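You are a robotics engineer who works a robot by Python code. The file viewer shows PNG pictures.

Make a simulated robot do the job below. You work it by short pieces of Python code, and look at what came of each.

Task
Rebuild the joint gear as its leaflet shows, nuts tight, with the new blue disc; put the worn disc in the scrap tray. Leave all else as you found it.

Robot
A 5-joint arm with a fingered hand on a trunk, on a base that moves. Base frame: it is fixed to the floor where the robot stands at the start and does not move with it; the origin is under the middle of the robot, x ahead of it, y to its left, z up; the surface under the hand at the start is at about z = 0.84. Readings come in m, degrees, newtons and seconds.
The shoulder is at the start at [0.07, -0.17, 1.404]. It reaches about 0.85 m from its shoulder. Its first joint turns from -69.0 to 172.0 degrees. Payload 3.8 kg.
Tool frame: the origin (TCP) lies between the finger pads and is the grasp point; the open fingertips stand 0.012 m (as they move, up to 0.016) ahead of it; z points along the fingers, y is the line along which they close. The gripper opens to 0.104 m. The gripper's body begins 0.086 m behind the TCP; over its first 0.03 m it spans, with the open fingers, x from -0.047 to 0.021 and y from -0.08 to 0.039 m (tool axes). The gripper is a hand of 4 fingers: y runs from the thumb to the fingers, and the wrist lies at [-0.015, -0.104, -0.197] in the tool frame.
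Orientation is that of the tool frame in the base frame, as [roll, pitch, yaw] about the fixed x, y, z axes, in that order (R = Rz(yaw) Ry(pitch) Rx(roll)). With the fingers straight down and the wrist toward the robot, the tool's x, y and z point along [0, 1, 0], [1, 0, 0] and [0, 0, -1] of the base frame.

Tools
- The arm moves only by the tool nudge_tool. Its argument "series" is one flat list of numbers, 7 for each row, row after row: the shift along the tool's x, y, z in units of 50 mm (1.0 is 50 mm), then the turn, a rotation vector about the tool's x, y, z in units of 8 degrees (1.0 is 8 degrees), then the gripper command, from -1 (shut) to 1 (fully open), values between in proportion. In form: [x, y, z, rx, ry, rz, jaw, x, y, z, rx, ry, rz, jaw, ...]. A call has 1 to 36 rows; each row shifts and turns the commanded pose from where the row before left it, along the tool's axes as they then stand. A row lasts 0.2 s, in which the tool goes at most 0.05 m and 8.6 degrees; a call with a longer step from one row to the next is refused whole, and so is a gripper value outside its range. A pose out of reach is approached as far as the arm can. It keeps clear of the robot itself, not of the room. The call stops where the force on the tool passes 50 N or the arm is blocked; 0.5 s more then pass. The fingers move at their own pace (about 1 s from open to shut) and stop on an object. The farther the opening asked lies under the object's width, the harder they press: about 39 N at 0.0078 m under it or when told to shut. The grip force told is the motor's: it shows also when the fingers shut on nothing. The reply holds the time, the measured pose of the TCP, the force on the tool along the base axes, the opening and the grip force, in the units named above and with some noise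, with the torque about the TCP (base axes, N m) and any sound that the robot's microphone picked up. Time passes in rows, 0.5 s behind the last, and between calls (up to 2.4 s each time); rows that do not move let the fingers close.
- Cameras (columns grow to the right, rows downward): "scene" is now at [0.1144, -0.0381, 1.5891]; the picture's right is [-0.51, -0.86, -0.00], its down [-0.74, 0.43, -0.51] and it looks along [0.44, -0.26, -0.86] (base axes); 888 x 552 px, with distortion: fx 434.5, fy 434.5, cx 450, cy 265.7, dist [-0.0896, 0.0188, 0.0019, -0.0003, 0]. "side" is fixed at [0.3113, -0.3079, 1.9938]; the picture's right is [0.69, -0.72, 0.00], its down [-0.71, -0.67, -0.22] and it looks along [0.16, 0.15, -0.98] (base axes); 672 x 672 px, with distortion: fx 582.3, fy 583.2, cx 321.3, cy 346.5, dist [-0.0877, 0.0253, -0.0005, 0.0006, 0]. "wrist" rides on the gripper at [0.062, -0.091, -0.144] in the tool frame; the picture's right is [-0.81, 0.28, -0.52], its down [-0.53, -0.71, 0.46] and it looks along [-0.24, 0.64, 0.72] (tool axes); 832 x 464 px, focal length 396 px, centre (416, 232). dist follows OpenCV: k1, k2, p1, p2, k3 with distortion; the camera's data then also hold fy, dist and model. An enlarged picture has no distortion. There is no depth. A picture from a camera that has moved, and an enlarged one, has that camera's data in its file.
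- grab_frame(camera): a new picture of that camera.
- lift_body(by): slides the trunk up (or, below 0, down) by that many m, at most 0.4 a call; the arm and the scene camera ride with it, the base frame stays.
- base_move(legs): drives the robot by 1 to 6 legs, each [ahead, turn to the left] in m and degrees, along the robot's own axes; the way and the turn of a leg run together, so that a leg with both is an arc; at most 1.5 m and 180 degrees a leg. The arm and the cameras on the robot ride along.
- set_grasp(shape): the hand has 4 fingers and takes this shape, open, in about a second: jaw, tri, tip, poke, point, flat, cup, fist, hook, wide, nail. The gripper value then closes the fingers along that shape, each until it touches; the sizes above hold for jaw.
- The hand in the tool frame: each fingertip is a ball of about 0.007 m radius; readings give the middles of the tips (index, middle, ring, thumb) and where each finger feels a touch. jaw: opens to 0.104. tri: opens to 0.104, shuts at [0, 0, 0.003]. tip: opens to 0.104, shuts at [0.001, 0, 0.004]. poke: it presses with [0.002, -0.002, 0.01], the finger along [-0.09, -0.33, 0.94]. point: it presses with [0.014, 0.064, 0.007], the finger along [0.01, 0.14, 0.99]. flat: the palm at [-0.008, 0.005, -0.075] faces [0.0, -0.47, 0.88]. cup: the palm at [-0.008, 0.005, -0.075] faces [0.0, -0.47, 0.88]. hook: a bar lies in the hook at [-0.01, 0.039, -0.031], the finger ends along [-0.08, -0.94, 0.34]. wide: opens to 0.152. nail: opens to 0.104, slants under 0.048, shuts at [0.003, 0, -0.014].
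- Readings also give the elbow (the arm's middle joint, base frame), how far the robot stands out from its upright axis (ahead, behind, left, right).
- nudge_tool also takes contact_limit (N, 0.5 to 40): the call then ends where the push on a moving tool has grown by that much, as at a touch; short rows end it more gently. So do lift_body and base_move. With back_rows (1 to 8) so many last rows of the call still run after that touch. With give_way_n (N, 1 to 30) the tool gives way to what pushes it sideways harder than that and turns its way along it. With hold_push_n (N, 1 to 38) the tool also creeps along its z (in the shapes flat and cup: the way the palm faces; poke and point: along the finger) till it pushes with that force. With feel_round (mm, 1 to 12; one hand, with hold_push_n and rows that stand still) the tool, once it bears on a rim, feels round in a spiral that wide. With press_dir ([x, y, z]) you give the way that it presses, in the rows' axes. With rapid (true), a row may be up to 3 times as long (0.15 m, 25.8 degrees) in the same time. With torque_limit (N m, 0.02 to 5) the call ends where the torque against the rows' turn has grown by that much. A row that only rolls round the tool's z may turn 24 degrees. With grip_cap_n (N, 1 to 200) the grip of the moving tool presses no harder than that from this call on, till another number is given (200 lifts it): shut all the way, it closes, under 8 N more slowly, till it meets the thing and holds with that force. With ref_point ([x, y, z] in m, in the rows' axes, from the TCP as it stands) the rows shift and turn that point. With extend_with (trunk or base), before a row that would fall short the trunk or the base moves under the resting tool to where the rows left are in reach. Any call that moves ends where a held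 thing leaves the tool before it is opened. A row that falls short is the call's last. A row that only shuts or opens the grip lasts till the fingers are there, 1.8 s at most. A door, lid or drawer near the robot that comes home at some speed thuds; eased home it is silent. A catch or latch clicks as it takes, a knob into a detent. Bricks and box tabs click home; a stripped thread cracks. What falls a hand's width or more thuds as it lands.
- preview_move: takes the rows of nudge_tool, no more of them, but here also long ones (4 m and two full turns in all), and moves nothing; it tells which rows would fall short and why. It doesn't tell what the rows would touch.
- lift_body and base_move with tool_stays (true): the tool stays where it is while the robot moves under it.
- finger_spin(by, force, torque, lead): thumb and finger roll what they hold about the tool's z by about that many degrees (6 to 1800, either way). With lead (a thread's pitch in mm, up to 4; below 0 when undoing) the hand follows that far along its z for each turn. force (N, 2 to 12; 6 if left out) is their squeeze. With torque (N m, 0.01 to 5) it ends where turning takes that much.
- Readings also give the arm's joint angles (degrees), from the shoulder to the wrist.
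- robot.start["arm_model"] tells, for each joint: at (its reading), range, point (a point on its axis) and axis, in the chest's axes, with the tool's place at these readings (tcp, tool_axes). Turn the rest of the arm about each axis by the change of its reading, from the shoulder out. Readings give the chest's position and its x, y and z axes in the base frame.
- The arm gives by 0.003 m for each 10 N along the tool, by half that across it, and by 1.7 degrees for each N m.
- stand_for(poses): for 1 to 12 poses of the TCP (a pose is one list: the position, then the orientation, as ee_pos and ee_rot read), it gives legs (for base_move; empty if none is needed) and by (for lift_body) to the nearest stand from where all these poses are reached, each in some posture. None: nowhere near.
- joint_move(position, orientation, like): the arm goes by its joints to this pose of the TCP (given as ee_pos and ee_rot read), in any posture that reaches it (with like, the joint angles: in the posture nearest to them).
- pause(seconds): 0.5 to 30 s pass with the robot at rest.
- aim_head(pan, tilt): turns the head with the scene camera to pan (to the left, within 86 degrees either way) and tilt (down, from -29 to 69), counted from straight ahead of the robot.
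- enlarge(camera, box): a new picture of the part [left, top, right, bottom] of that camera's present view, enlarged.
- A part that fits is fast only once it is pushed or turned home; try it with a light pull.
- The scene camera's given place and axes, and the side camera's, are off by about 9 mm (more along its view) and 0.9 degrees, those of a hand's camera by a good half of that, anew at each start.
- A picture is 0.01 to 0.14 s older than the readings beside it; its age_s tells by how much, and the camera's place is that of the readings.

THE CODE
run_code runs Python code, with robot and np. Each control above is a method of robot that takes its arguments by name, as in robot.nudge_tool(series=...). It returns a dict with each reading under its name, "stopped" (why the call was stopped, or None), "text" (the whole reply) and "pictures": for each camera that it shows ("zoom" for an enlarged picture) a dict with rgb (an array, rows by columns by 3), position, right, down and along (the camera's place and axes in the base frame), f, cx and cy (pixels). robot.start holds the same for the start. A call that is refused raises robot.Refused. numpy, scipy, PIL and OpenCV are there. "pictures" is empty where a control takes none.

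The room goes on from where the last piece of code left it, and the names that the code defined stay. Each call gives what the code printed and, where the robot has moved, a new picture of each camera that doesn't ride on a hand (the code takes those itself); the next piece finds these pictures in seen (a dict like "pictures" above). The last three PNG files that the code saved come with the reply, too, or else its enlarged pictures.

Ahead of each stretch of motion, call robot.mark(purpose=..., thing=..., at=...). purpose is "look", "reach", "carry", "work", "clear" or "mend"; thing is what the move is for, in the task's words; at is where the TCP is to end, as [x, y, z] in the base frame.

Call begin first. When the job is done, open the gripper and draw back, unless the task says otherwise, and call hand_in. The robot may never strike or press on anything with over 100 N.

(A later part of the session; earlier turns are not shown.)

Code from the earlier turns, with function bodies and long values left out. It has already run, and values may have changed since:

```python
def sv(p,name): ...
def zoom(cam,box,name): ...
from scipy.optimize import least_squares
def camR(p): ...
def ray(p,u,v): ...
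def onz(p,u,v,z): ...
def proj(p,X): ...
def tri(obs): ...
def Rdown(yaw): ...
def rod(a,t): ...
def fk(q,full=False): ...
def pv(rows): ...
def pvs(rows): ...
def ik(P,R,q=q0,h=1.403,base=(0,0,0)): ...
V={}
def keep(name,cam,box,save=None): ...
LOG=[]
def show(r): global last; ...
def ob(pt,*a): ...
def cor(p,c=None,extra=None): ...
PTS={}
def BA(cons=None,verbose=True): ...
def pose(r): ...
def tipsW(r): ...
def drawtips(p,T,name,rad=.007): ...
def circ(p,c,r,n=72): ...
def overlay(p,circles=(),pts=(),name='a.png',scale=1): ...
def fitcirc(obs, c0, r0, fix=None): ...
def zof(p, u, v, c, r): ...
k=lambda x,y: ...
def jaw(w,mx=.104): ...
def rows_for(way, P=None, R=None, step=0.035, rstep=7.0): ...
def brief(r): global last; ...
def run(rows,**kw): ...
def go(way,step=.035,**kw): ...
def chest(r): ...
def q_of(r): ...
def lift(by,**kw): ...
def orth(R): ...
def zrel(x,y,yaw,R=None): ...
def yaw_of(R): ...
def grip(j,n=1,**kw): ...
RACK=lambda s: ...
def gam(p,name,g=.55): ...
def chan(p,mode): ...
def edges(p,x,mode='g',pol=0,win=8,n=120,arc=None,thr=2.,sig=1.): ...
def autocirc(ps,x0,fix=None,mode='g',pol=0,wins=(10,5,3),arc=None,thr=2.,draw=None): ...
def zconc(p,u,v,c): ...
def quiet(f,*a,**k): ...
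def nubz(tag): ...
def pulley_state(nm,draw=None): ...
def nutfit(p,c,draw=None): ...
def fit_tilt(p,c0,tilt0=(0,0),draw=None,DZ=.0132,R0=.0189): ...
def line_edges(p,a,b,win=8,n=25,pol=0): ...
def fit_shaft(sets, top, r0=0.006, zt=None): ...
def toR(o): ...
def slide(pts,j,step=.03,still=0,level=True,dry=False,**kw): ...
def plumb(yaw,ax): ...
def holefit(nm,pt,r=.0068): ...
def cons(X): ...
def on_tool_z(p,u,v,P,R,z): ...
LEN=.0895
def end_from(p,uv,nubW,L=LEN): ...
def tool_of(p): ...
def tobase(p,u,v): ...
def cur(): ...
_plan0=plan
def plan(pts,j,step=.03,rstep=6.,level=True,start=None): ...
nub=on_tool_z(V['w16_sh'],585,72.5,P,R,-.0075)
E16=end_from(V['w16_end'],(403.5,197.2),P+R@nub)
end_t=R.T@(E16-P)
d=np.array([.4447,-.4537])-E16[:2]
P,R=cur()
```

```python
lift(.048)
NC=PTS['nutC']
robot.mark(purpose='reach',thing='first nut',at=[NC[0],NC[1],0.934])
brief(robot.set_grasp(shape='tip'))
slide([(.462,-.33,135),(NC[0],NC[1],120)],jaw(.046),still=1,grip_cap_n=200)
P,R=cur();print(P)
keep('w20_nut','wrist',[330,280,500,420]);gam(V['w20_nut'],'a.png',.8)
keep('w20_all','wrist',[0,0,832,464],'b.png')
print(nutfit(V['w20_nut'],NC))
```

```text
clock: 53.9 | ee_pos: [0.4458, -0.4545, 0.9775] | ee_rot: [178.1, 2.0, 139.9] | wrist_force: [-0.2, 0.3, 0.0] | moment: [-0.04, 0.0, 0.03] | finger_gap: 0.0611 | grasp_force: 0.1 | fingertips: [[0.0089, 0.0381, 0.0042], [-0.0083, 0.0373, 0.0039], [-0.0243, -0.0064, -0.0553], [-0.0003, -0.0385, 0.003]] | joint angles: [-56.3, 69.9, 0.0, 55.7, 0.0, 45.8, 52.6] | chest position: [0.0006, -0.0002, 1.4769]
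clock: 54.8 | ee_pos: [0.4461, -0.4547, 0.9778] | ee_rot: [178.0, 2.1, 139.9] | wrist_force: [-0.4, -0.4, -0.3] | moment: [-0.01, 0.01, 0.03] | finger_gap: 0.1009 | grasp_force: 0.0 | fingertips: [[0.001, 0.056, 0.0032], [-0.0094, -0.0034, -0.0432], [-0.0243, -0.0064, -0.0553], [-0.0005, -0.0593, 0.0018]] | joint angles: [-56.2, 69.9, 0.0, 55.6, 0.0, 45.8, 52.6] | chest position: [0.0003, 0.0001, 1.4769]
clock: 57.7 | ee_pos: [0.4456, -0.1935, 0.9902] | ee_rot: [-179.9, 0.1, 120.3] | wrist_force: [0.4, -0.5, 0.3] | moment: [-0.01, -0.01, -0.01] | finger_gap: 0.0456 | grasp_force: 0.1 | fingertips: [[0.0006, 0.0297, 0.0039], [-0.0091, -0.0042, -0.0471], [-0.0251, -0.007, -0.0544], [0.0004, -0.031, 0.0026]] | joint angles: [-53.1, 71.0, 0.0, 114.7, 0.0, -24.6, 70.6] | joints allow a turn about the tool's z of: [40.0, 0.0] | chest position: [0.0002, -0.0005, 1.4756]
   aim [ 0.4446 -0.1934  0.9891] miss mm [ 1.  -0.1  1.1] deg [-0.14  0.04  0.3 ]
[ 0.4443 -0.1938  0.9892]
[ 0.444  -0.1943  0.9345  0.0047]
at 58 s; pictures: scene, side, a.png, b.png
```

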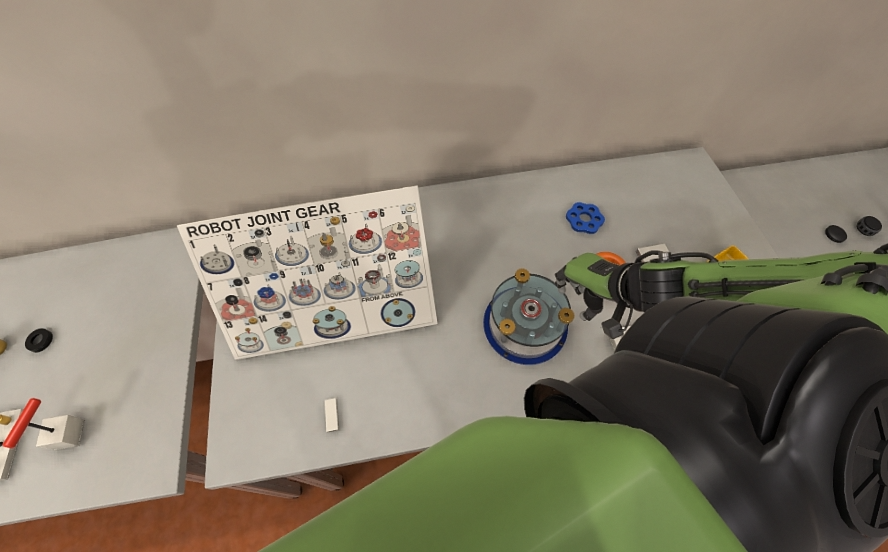

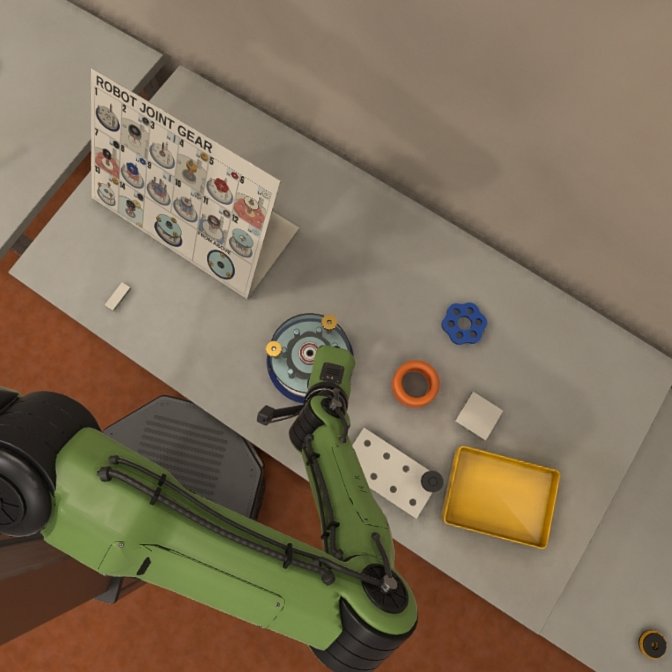

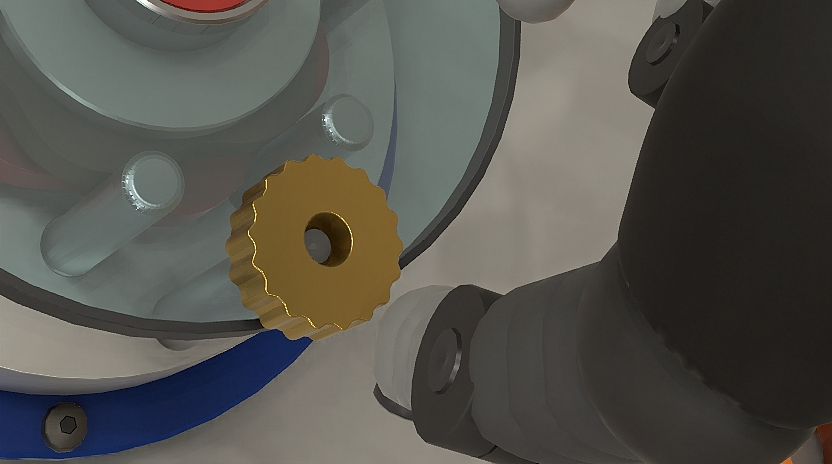

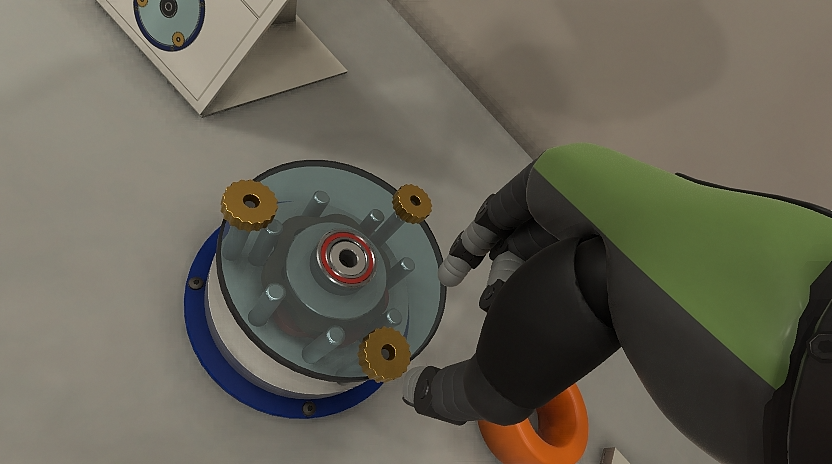

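```python
p=keep('w20_gear','wrist',[130,150,500,430]);keep('w20_far','wrist',[215,150,460,290]);keep('w20_near','wrist',[205,270,450,410])
def cyl_fit(ps,x0,draw=None):
    # silhouette of a plate: far side is the top edge, near side the bottom edge; x=(cx,cy,ztop,r,thick)
    x=np.array(x0,float)
    for win in (9,5,3):
        ob_=[]
        for p in ps:
            az=np.degrees(np.arctan2(*(x[:2]-cor(p)['position'][:2])[::-1]))
            for dz,arc,pol in [(0,(az-65,az+65),1),(1,(az+115,az+245),1),(0,(az+125,az+235),-1)]:
                for u in edges(p,np.array([x[0],x[1],x[2]-dz*x[4],x[3]]),pol=pol,win=win if pol>0 else min(win,5),n=50,arc=arc,thr=4): ob_.append((*ray(cor(p),*u),dz))
        O=np.array([o[0] for o in ob_]);D=np.array([o[1] for o in ob_]);Z=np.array([o[2] for o in ob_])
        def f(y):
            Q=O+D*((y[2]-Z*y[4]-O[:,2])/D[:,2])[:,None];return (np.linalg.norm(Q[:,:2]-y[:2],axis=1)-y[3])*1000
        s=least_squares(f,x,x_scale=.001,loss='cauchy',f_scale=.2);x=s.x
    print(x,int((np.abs(s.fun)<.3).sum()),len(s.fun));return x
cv_=cyl_fit([p],[.4675,-.131,.921,.076,.0075])
overlay(p,[(cv_[:3],cv_[3]),(cv_[:3]-[0,0,cv_[4]],cv_[3])],name='a.png',scale=1.6)
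cyl_fit([V['w0_gear']],[.4675,-.131,.921,.076,.0075]);cyl_fit([V['c16_gear']],cv_);cyl_fit([V['w20_far'],V['w20_near']],cv_)
for n in 'ABC': print(nutfit(p,PTS['nut'+n]),PTS['nut'+n])
```

```text
[ 0.3273 -0.1765  1.1377  0.      0.    ] 127 127
[ 0.2793 -0.2585  1.1656  0.     -0.    ] 133 133
Traceback (most recent call last):
  File "code63", line 19, in <module>
    cyl_fit([V['w0_gear']],[.4675,-.131,.921,.076,.0075]);cyl_fit([V['c16_gear']],cv_);cyl_fit([V['w20_far'],V['w20_near']],cv_)
                                                          ~~~~~~~^^^^^^^^^^^^^^^^^^^^^
  File "code63", line 15, in cyl_fit
    s=least_squares(f,x,x_scale=.001,loss='cauchy',f_scale=.2);x=s.x
  File "code63", line 14, in f
    Q=O+D*((y[2]-Z*y[4]-O[:,2])/D[:,2])[:,None];return (np.linalg.norm(Q[:,:2]-y[:2],axis=1)-y[3])*1000
                        ~^^^^^
IndexError: too many indices for array: array is 1-dimensional, but 2 were indexed
at 58 s; pictures: a.png
```

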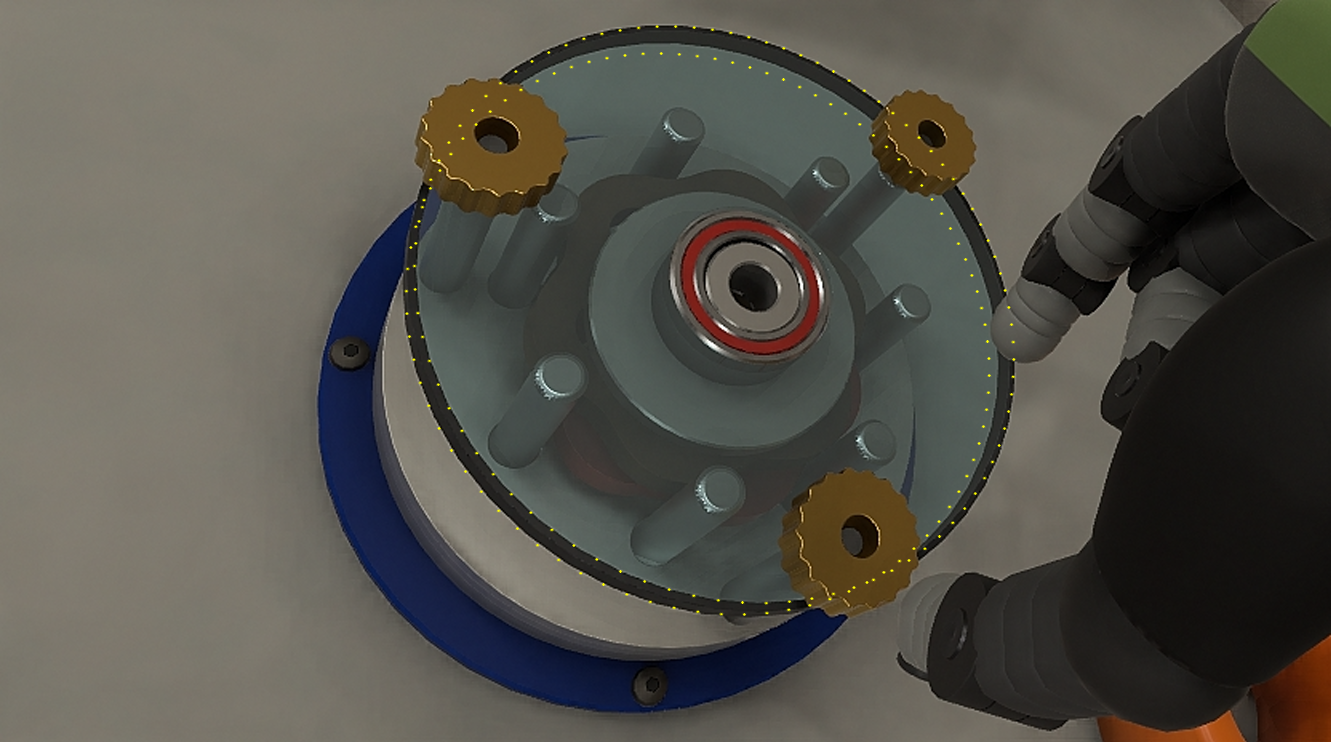

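```python
cv_=cyl_fit([V[k_] for k_ in ['w20_gear','w0_gear','c16_gear','s16_gear','w16_gear','w20_near','w20_far']],[.4675,-.131,.921,.076,.0065])
overlay(V['w20_gear'],[(cv_[:3],cv_[3]),(cv_[:3]-[0,0,cv_[4]],cv_[3])],name='a.png',scale=1.6)
overlay(V['w16_gear'],[(cv_[:3],cv_[3]),(cv_[:3]-[0,0,cv_[4]],cv_[3]),(NC,.0148),(NC-[0,0,.0094],.0148)],name='b.png',scale=1.6)
for n in 'ABC': print(nutfit(V['w20_gear'],PTS['nut'+n]),PTS['nut'+n])
```

```text
[ 0.4677 -0.1312  0.9205  0.0761  0.0073] 291 520
[ 0.5329 -0.1201  0.9345  0.0047] [ 0.5333 -0.1195  0.9345]
[ 0.4241 -0.08    0.9345  0.0047] [ 0.4249 -0.0796  0.9345]
[ 0.4442 -0.1944  0.9345  0.0047] [ 0.4446 -0.1934  0.9345]
at 58 s; pictures: a.png, b.png
```

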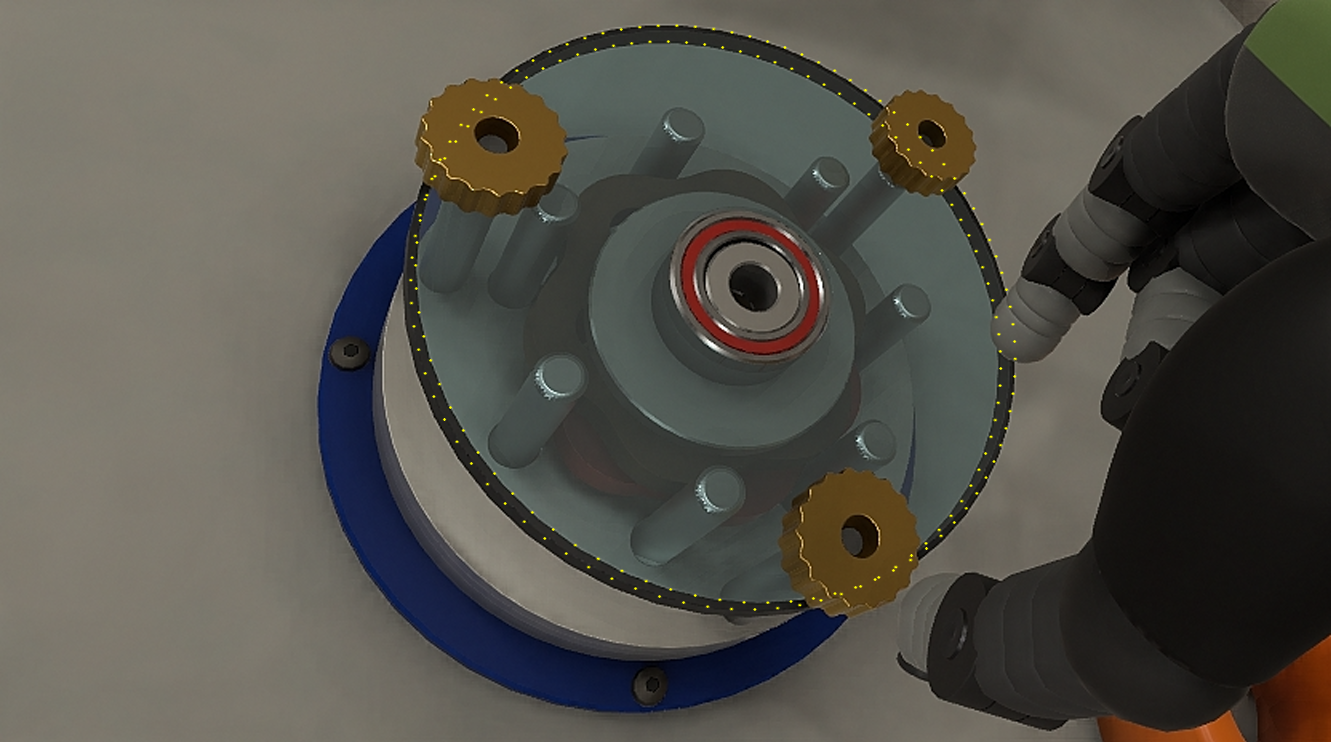

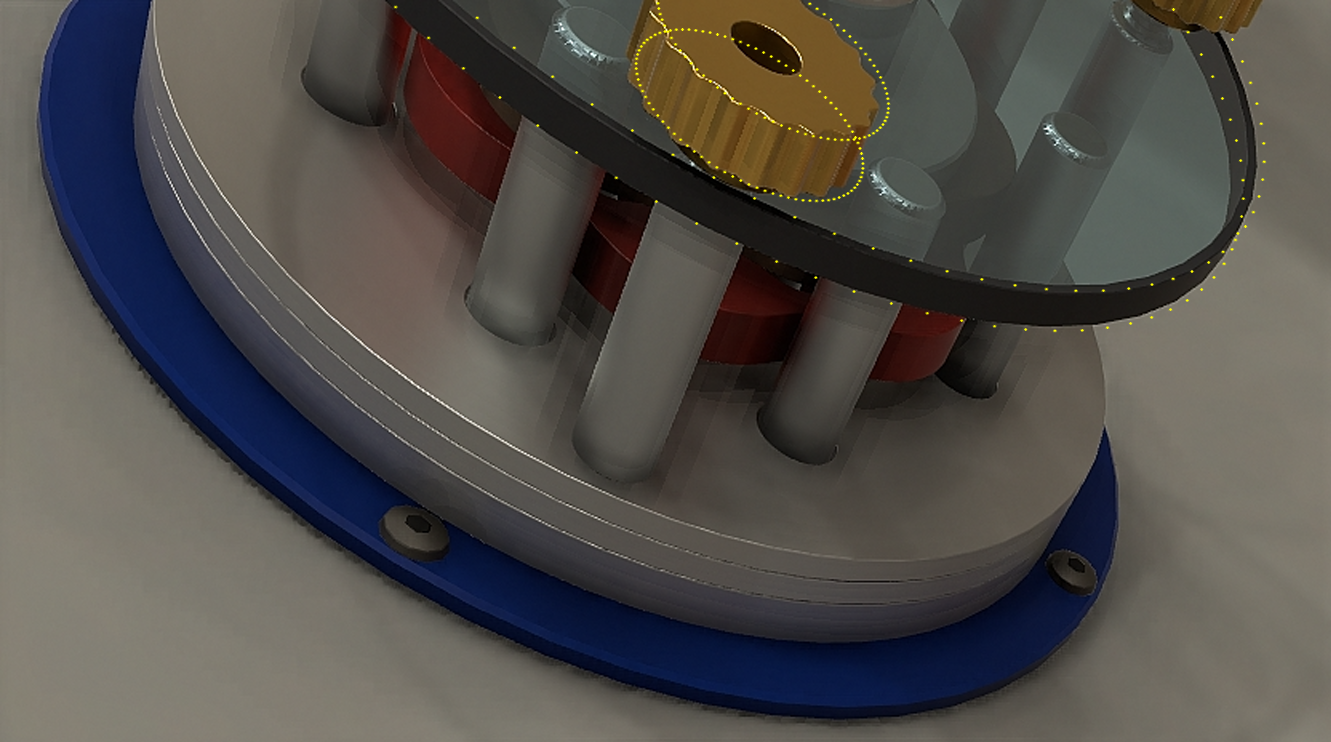

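```python
lift(.934-cur()[0][2])
print(cur()[0])
keep('w21_nut','wrist',[370,260,510,370]);gam(V['w21_nut'],'a.png',.8);n0=nutfit(V['w21_nut'],NC);print(n0)
robot.mark(purpose='work',thing='first nut',at=[NC[0],NC[1],0.934])
brief(robot.finger_spin(by=-360,force=8))
keep('w22_nut','wrist',[370,260,510,370]);gam(V['w22_nut'],'b.png',.8)
```

```text
clock: 58.9 | ee_pos: [0.4459, -0.1934, 0.935] | ee_rot: [179.9, 0.1, 120.4] | wrist_force: [-0.2, 0.1, -0.6] | moment: [-0.02, 0.02, 0.0] | finger_gap: 0.0456 | grasp_force: 0.2 | fingertips: [[0.0006, 0.0297, 0.0039], [-0.0091, -0.0042, -0.0471], [-0.0251, -0.007, -0.0544], [0.0004, -0.031, 0.0026]] | joint angles: [-53.0, 70.5, 0.0, 114.4, 0.0, -24.2, 70.1] | chest position: [0.0002, -0.0001, 1.4223]
[ 0.4435 -0.1942  0.9356]
[ 0.4445 -0.1946  0.9345  0.0047]
clock: 84.3 | ee_pos: [0.4457, -0.1937, 0.9346] | ee_rot: [179.9, 0.1, 120.4] | wrist_force: [0.0, 0.0, -0.1] | mean force: [0.59, 0.4, 0.11] | moment: [0.03, 0.0, -0.01] | finger_gap: 0.0326 | grasp_force: 0.1 | fingertips: [[-0.0005, 0.024, 0.0039], [-0.0083, -0.0024, -0.0511], [-0.0252, -0.0056, -0.0583], [-0.0008, -0.0253, 0.0034]] | joint angles: [-53.0, 70.3, 0.0, 114.3, 0.0, -24.2, 70.0] | chest position: [0.0003, -0.0001, 1.4223] | fingers rolled: -361.0 | strokes: 11
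at 84 s; pictures: scene, side, a.png, b.png
```

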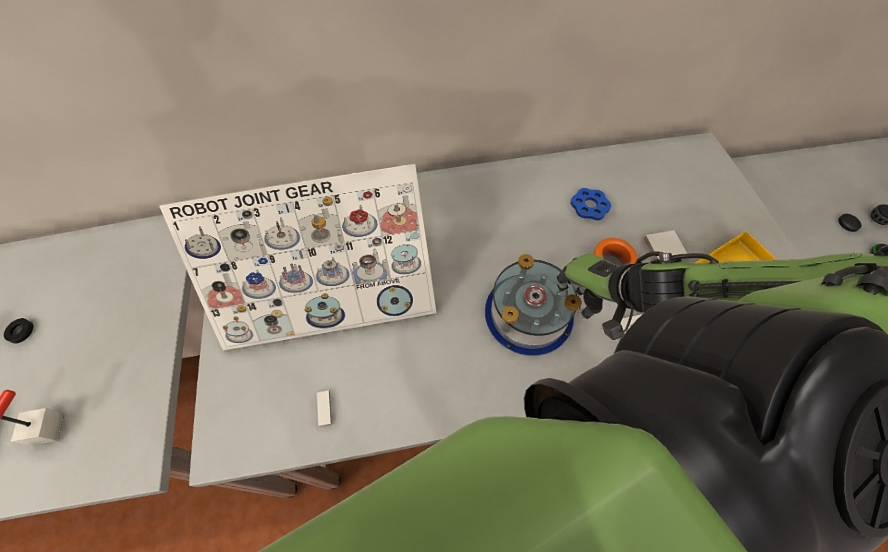

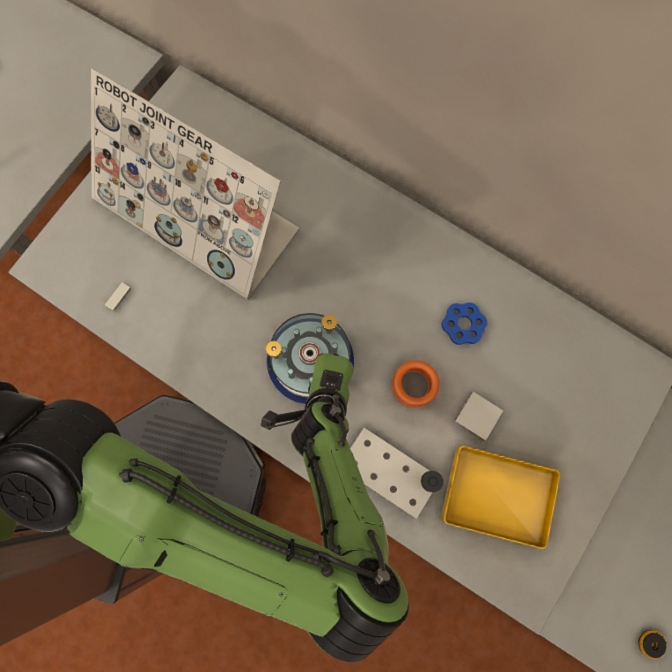

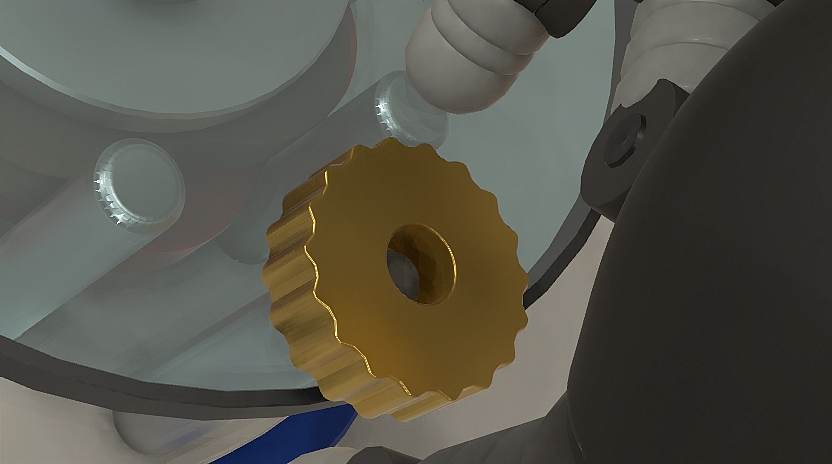

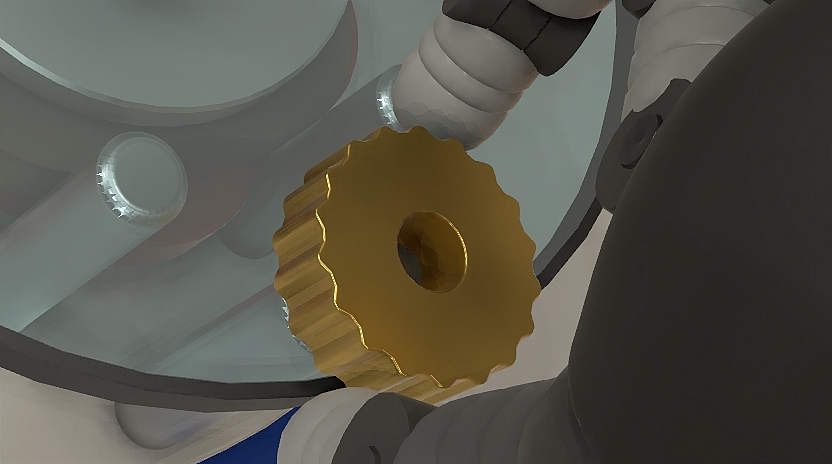

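```python
def nut_z(p,c,z0,draw=None):
    # height of a nut's top from its hole, taking the stud's place c as known
    x=quiet(autocirc,[p],[c[0],c[1],z0,.0047],wins=(16,7,3),fix={2:z0,3:.0047},draw=draw);u=proj(cor(p),x[:3])[0];X=zconc(p,*u,c);return X[2],(X[:2]-c[:2])*1000
def pinfit(p,c,z=.9135,r=.0044): return quiet(autocirc,[p],[c[0],c[1],z,r],wins=(10,5,3),fix={2:z,3:r},thr=.8)
for nm,uv,pin in [('w21_nut',(421.5,264),(141,183)),('w22_nut',(432,252),(144,175))]:
    p=V[nm];a=onz(cor(p),*pin,.9135)
    if nm=='w21_nut': off=onz(cor(p),*uv,.9345)-a
    print(nm,a,zconc(p,*uv,a+off),a+off)
brief(robot.finger_spin(by=-720,force=8,lead=-1.5))
keep('w23_nut','wrist',[370,260,510,370]);gam(V['w23_nut'],'a.png',.8)
```

```text
w21_nut [ 0.4335 -0.1691  0.9135] [ 0.4446 -0.1947  0.9345] [ 0.4446 -0.1947  0.9345]
w22_nut [ 0.4342 -0.1688  0.9135] [ 0.4452 -0.1945  0.936 ] [ 0.4452 -0.1944  0.9345]
clock: 87.4 | ee_pos: [0.4456, -0.1952, 0.9356] | ee_rot: [179.9, 0.1, 120.4] | wrist_force: [0.7, 1.7, -0.2] | mean force: [1.32, 0.45, -0.03] | moment: [-0.01, 0.0, -0.03] | finger_gap: 0.0249 | grasp_force: 7.9 | fingertips: [[-0.0003, 0.0194, 0.0036], [-0.008, -0.0028, -0.0575], [-0.0257, -0.0049, -0.0653], [0.0012, -0.0203, 0.0029]] | touch: [[0.0005, 0.0153, 0.0038], -, -, [-0.0003, -0.0139, 0.0031]] | joint angles: [-52.9, 70.3, 0.0, 114.2, 0.0, -24.1, 69.9] | chest position: [0.0006, 0.0, 1.4223] | fingers rolled: 0.0 | strokes: 0 | stopped: the wrist has no room to roll
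at 87 s; pictures: scene, side, a.png
```

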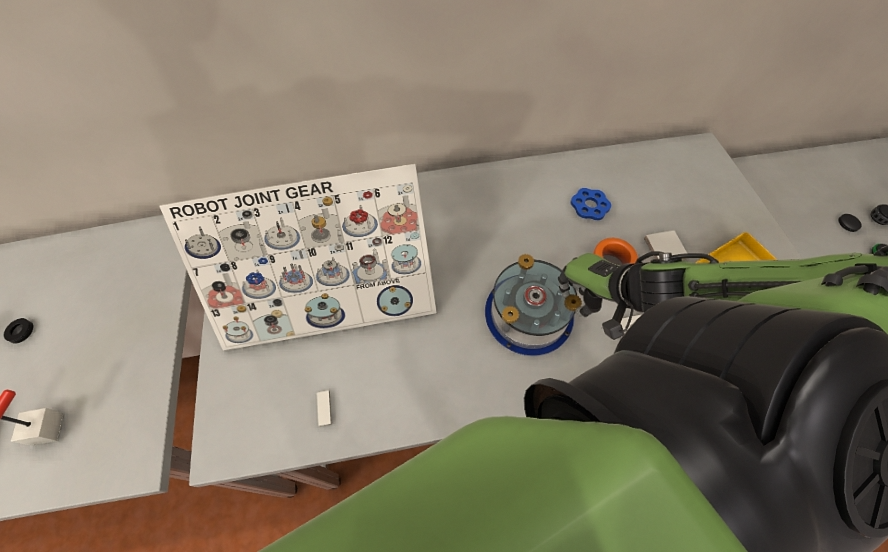

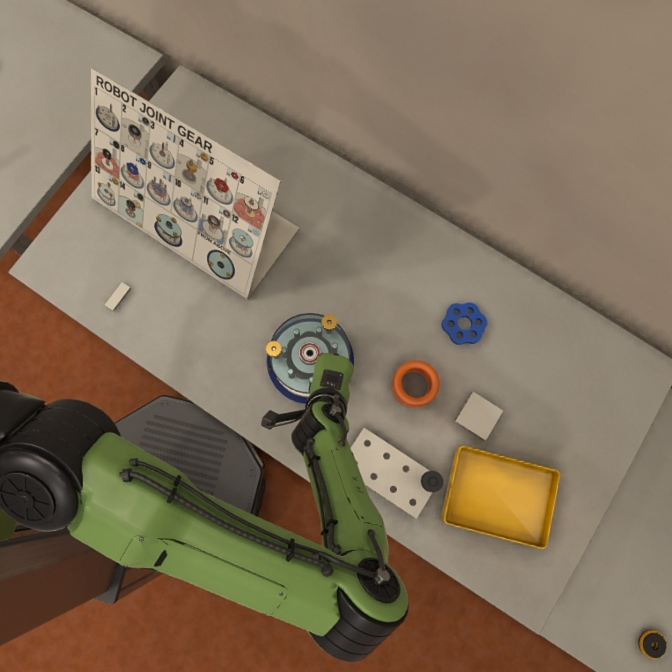

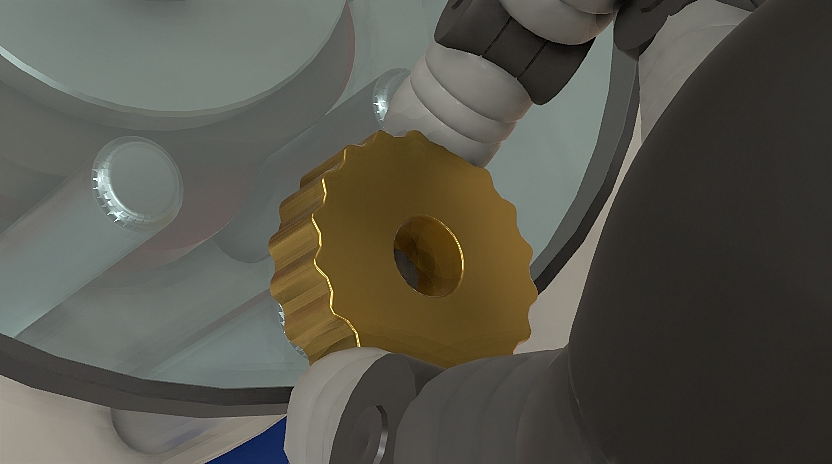

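```python
REF={}
def nut_rise(key,tag,save=None,zg=None):
    # rise of a nut over its tight height; static pins in the same picture fix the camera's jitter
    p=keep(tag,'wrist',[340,245,520,385]); c=PTS[key]
    if save: gam(p,save,.8)
    return p
def gold_top(p,c,z0):
    x=quiet(autocirc,[p],[c[0],c[1],z0,.0047],wins=(14,7,3),fix={2:z0,3:.0047});u=proj(cor(p),x[:3])[0];X=zconc(p,*u,c);return round(X[2],4),((X[:2]-c[:2])*1000).round(1)
def spin(by,force=8,**kw):
    r=robot.finger_spin(by=by,force=force,**kw);global last;last=r;LOG.append({k:v for k,v in r.items() if k!='pictures'})
    print({k:r.get(k) for k in ['clock','ee_pos','mean force','moment','finger_gap','fingers rolled','strokes','stopped']},[l for l in r['text'].split('\n') if 'sound' in l or 'heard' in l]);return r
NCc=np.array([.4450,-.1944])
spin(-390)
print(gold_top(nut_rise('nutC','w24_nut','a.png'),NCc,.9376))
lift(.003)
spin(-390)
print(gold_top(nut_rise('nutC','w25_nut','b.png'),NCc,.9392))
```

```text
{'clock': 111.8, 'ee_pos': [0.4453, -0.1953, 0.9358], 'mean force': None, 'moment': [0.0, 0.01, -0.02], 'finger_gap': 0.0345, 'fingers rolled': -390.0, 'strokes': 12, 'stopped': None} []
(np.float64(0.9379), array([0.2, 1.6]))
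clock: 112.5 | ee_pos: [0.445, -0.1926, 0.9387] | ee_rot: [179.9, 0.1, 120.4] | wrist_force: [-0.5, 0.3, 0.3] | moment: [0.01, 0.02, 0.0] | finger_gap: 0.0333 | grasp_force: 0.1 | fingertips: [[0.0002, 0.0248, 0.0045], [-0.009, -0.0035, -0.0473], [-0.025, -0.0067, -0.0552], [-0.0003, -0.0249, 0.0035]] | joint angles: [-53.0, 70.5, 0.0, 114.4, 0.0, -24.2, 70.1] | chest position: [0.0013, -0.0012, 1.4259]
{'clock': 137.2, 'ee_pos': [0.4451, -0.1928, 0.9384], 'mean force': [0.3, 0.08, 0.12], 'moment': [0.02, -0.02, 0.01], 'finger_gap': 0.0352, 'fingers rolled': -391.0, 'strokes': 11, 'stopped': None} []
(np.float64(0.9386), array([0.1, 0.9]))
at 137 s; pictures: scene, side, a.png, b.png
```

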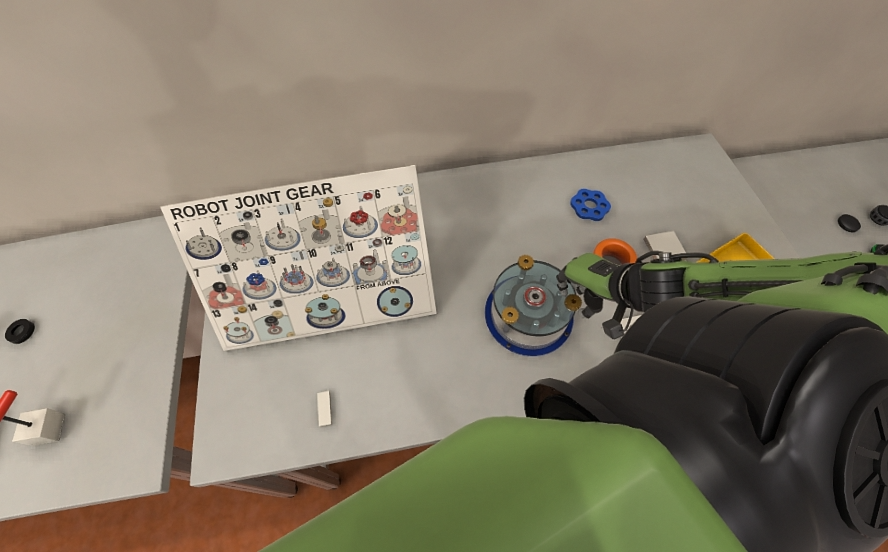

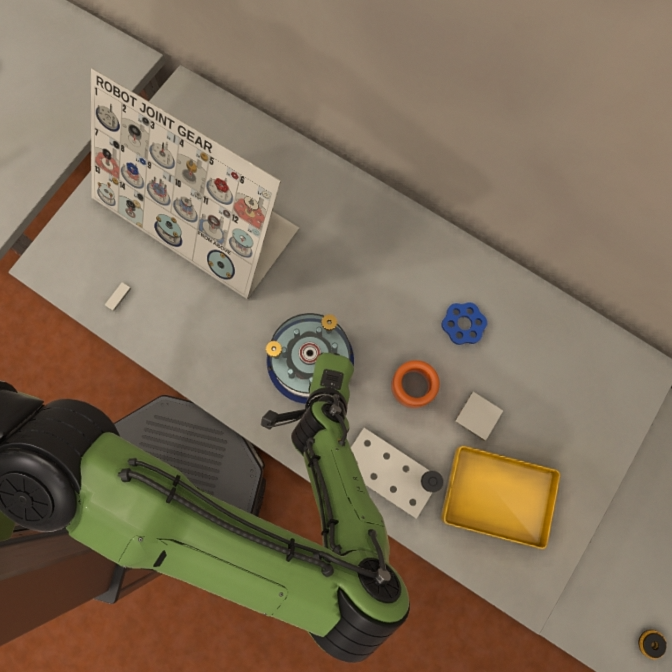

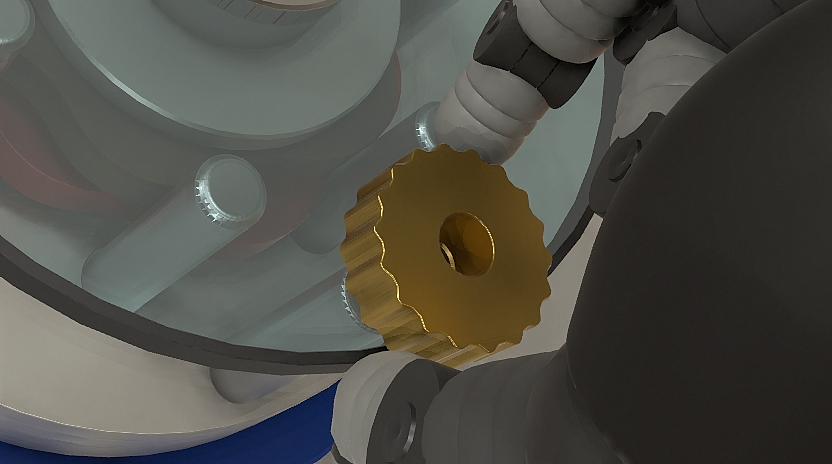

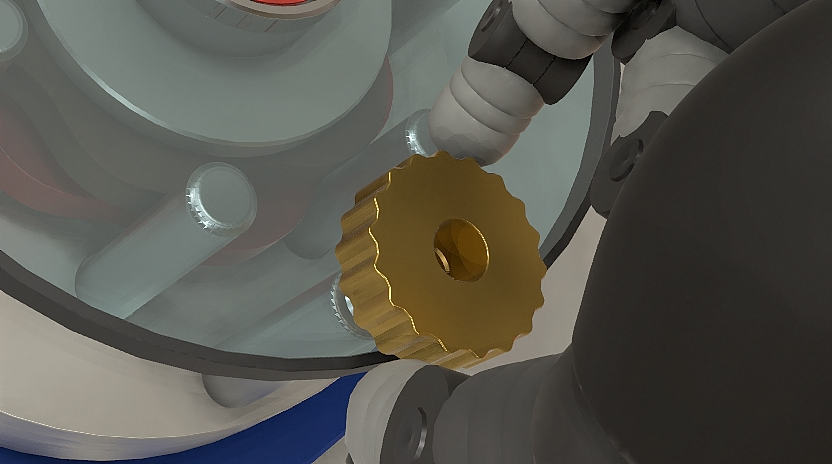

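```python
def rise_manual(nm,uv,pin,off):
    p=V[nm];a=onz(cor(p),*pin,.9135);X=zconc(p,*uv,a+off);return round((X[2]-.9345)*1000,2),((X-a-off)[:2]*1000).round(2)
print(rise_manual('w22_nut',(432,252),(144,175),off),rise_manual('w24_nut',(467,244),(231,189),off),rise_manual('w25_nut',(461,250),(222,198.5),off))
keep('w25_z','wrist',[395,285,475,360]);gam(V['w25_z'],'a.png',.7)
keep('c25_z','scene',[555,285,590,320]);gam(V['c25_z'],'b.png',.7)
```

```text
(np.float64(1.48), array([-0.02, -0.11])) (np.float64(3.77), array([0.01, 0.09])) (np.float64(5.47), array([0.01, 0.09]))
at 137 s; pictures: a.png, b.png
```

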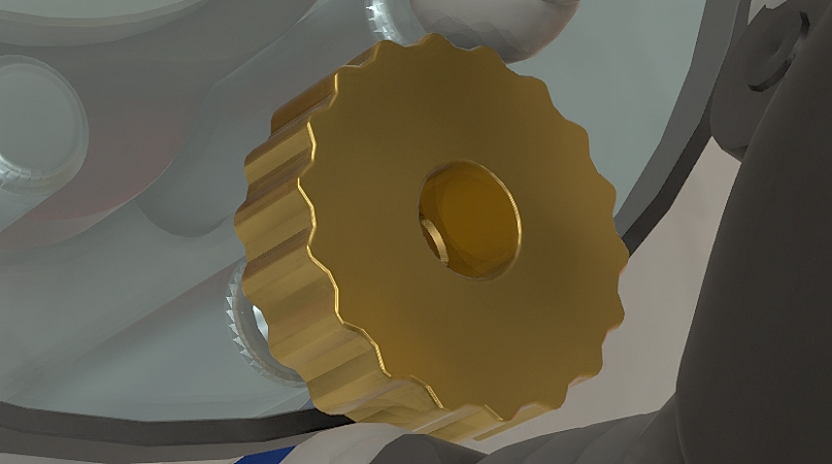

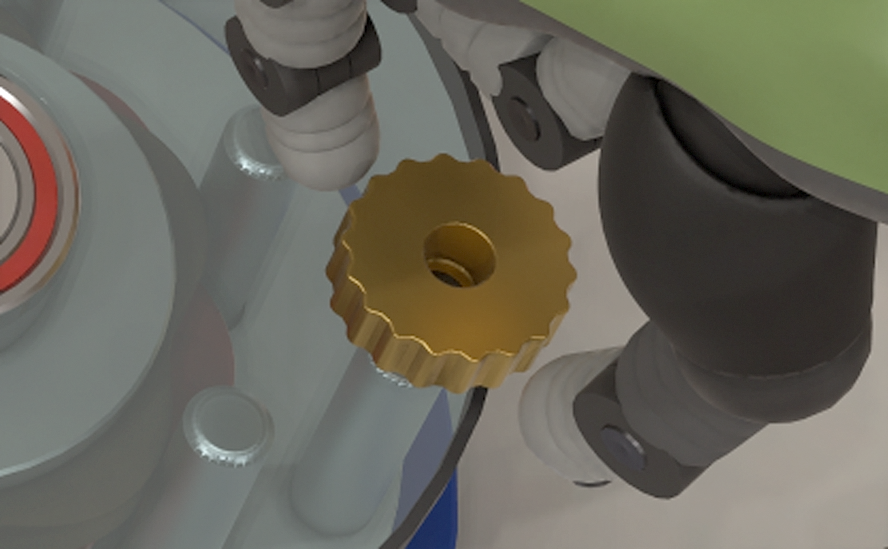

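```python
grip(-1,1,grip_cap_n=6)
lift(.003)
p=nut_rise('nutC','w26_nut','a.png')
```

```text
clock: 138.3 | ee_pos: [0.4452, -0.1925, 0.9386] | ee_rot: [179.9, 0.1, 120.4] | wrist_force: [0.7, 0.3, 0.2] | mean force: [0.26, 0.16, 0.21] | moment: [0.01, -0.05, 0.01] | finger_gap: 0.0234 | grasp_force: 5.7 | fingertips: [[-0.0004, 0.019, 0.0045], [-0.008, -0.004, -0.0511], [-0.0254, -0.0063, -0.0593], [0.0006, -0.0207, 0.0025]] | touch: [[-0.0006, 0.0149, 0.0042], -, -, [0.0011, -0.0147, 0.0028]] | joint angles: [-53.0, 70.5, 0.0, 114.3, 0.0, -24.2, 70.2] | joints allow a turn about the tool's z of: [40.0, -10.0] | chest position: [0.0015, -0.0012, 1.4257]
clock: 139.0 | ee_pos: [0.4449, -0.1939, 0.9415] | ee_rot: [179.9, 0.1, 120.4] | wrist_force: [0.7, 0.5, -0.2] | moment: [-0.02, 0.01, -0.01] | finger_gap: 0.0232 | grasp_force: 5.9 | fingertips: [[-0.0004, 0.019, 0.0045], [-0.0074, -0.0036, -0.057], [-0.0249, -0.0063, -0.0638], [0.0006, -0.0207, 0.0025]] | touch: [[-0.0011, 0.0148, 0.0044], -, -, [0.0008, -0.015, 0.0026]] | joint angles: [-53.0, 70.5, 0.0, 114.3, 0.0, -24.2, 70.1] | chest position: [-0.0006, 0.0004, 1.4282]
at 139 s; pictures: scene, side, a.png
```

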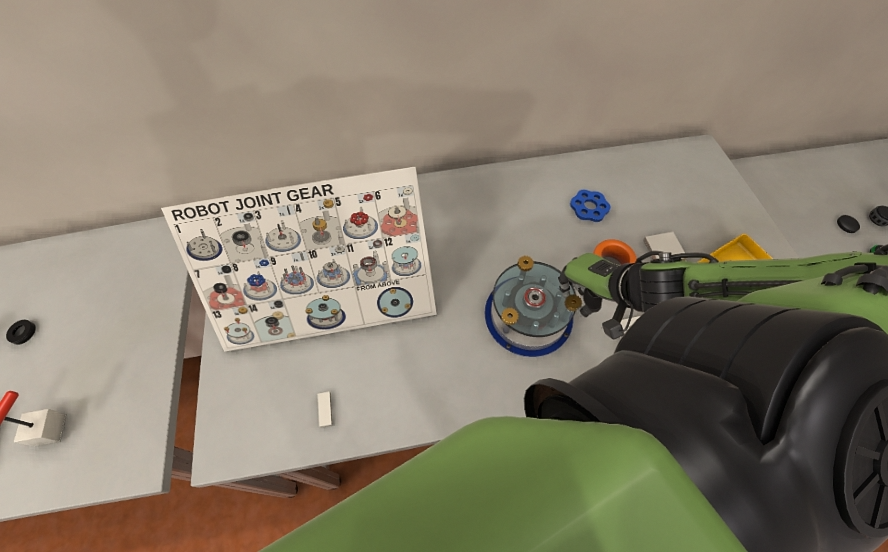

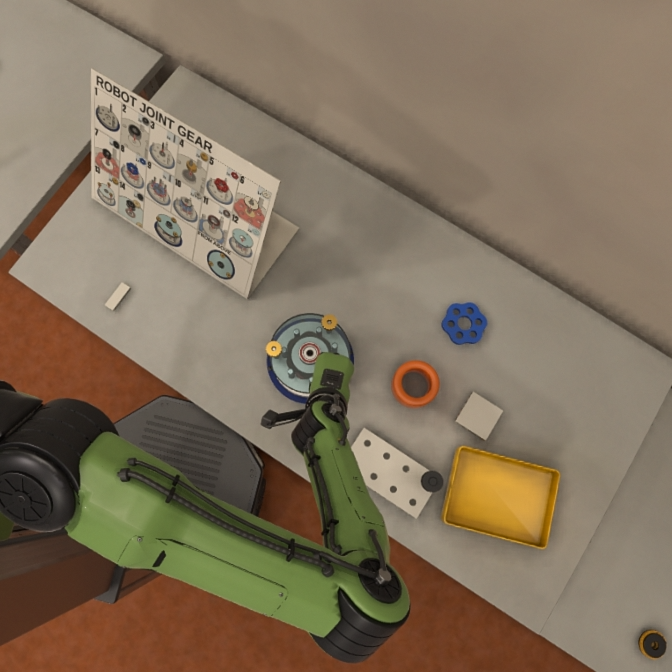

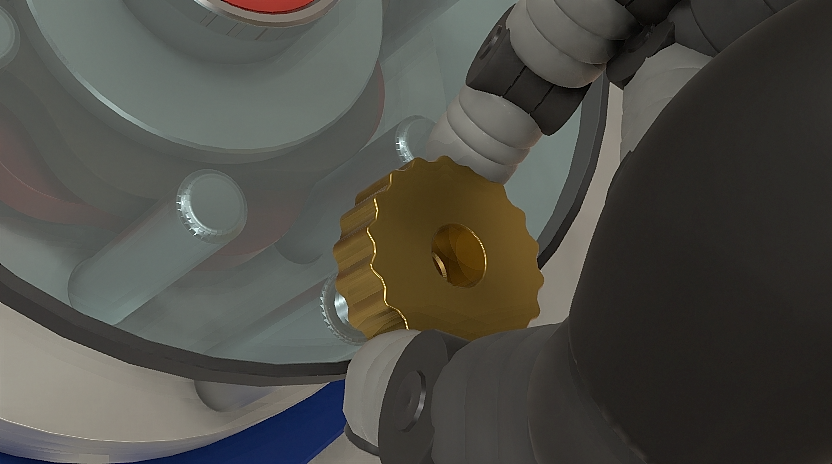

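```python
print(rise_manual('w26_nut',(459,255),(213,205),off))
SP={'nutC':np.array([.4078,-.369]),'nutB':np.array([.4000,-.324]),'nutA':np.array([.640,-.100])}
robot.mark(purpose='carry',thing='first nut',at=[*SP['nutC'],0.874])
lift(.04)
keep('w27_stud','wrist',[330,280,500,420]);gam(V['w27_stud'],'a.png',.8)
slide([(*SP['nutC'],130)],-1)
P,R=cur();print(P)
lift(.8612+.0127+.006-P[2])
keep('w28_nut','wrist',[340,245,520,385]);gam(V['w28_nut'],'b.png',.8)
```

```text
(np.float64(7.14), array([-0.02, -0.14]))
clock: 140.2 | ee_pos: [0.4449, -0.193, 0.9812] | ee_rot: [-179.9, 0.1, 120.4] | wrist_force: [0.5, 0.0, -0.5] | moment: [-0.02, -0.02, -0.01] | finger_gap: 0.0232 | grasp_force: 5.9 | fingertips: [[-0.0004, 0.019, 0.0045], [-0.0081, -0.0031, -0.0591], [-0.0248, -0.0039, -0.0663], [0.0006, -0.0207, 0.0025]] | touch: [[-0.001, 0.015, 0.0041], -, -, [0.001, -0.0147, 0.0021]] | joint angles: [-53.1, 70.9, 0.0, 114.5, 0.0, -24.3, 70.6] | chest position: [0.0015, -0.0012, 1.4671]
clock: 142.2 | ee_pos: [0.4067, -0.3678, 0.911] | ee_rot: [179.7, -0.1, 129.8] | wrist_force: [0.2, 0.2, -1.0] | moment: [0.0, 0.01, -0.03] | finger_gap: 0.0232 | grasp_force: 6.0 | fingertips: [[-0.0004, 0.019, 0.0045], [-0.0081, -0.0031, -0.0591], [-0.0248, -0.0039, -0.0663], [0.0006, -0.0207, 0.0025]] | touch: [[-0.001, 0.015, 0.0041], -, -, [0.0006, -0.0153, 0.0031]] | joint angles: [-56.3, 62.3, 0.0, 76.4, 0.0, 20.3, 54.2] | joints allow a turn about the tool's z of: [0.0, 0.0] | chest position: [-0.0006, -0.0023, 1.4693]
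   aim [ 0.4078 -0.369   0.9112] miss mm [-1.1  1.2 -0.2] deg [ 0.27 -0.17 -0.2 ]
[ 0.4067 -0.368   0.9105]
clock: 143.2 | ee_pos: [0.408, -0.3665, 0.8817] | ee_rot: [179.9, -0.1, 129.8] | wrist_force: [0.2, -0.2, -0.3] | moment: [0.03, 0.01, 0.0] | finger_gap: 0.0232 | grasp_force: 5.8 | fingertips: [[0.0015, 0.0195, 0.0041], [-0.0081, -0.0031, -0.0591], [-0.0248, -0.0039, -0.0663], [-0.0011, -0.0205, 0.0028]] | touch: [[0.0, 0.0154, 0.0044], -, -, [-0.0004, -0.015, 0.0029]] | joint angles: [-56.3, 62.5, 0.0, 76.6, 0.0, 20.2, 54.5] | chest position: [-0.0002, -0.0007, 1.4383]
at 143 s; pictures: scene, side, a.png, b.png
```

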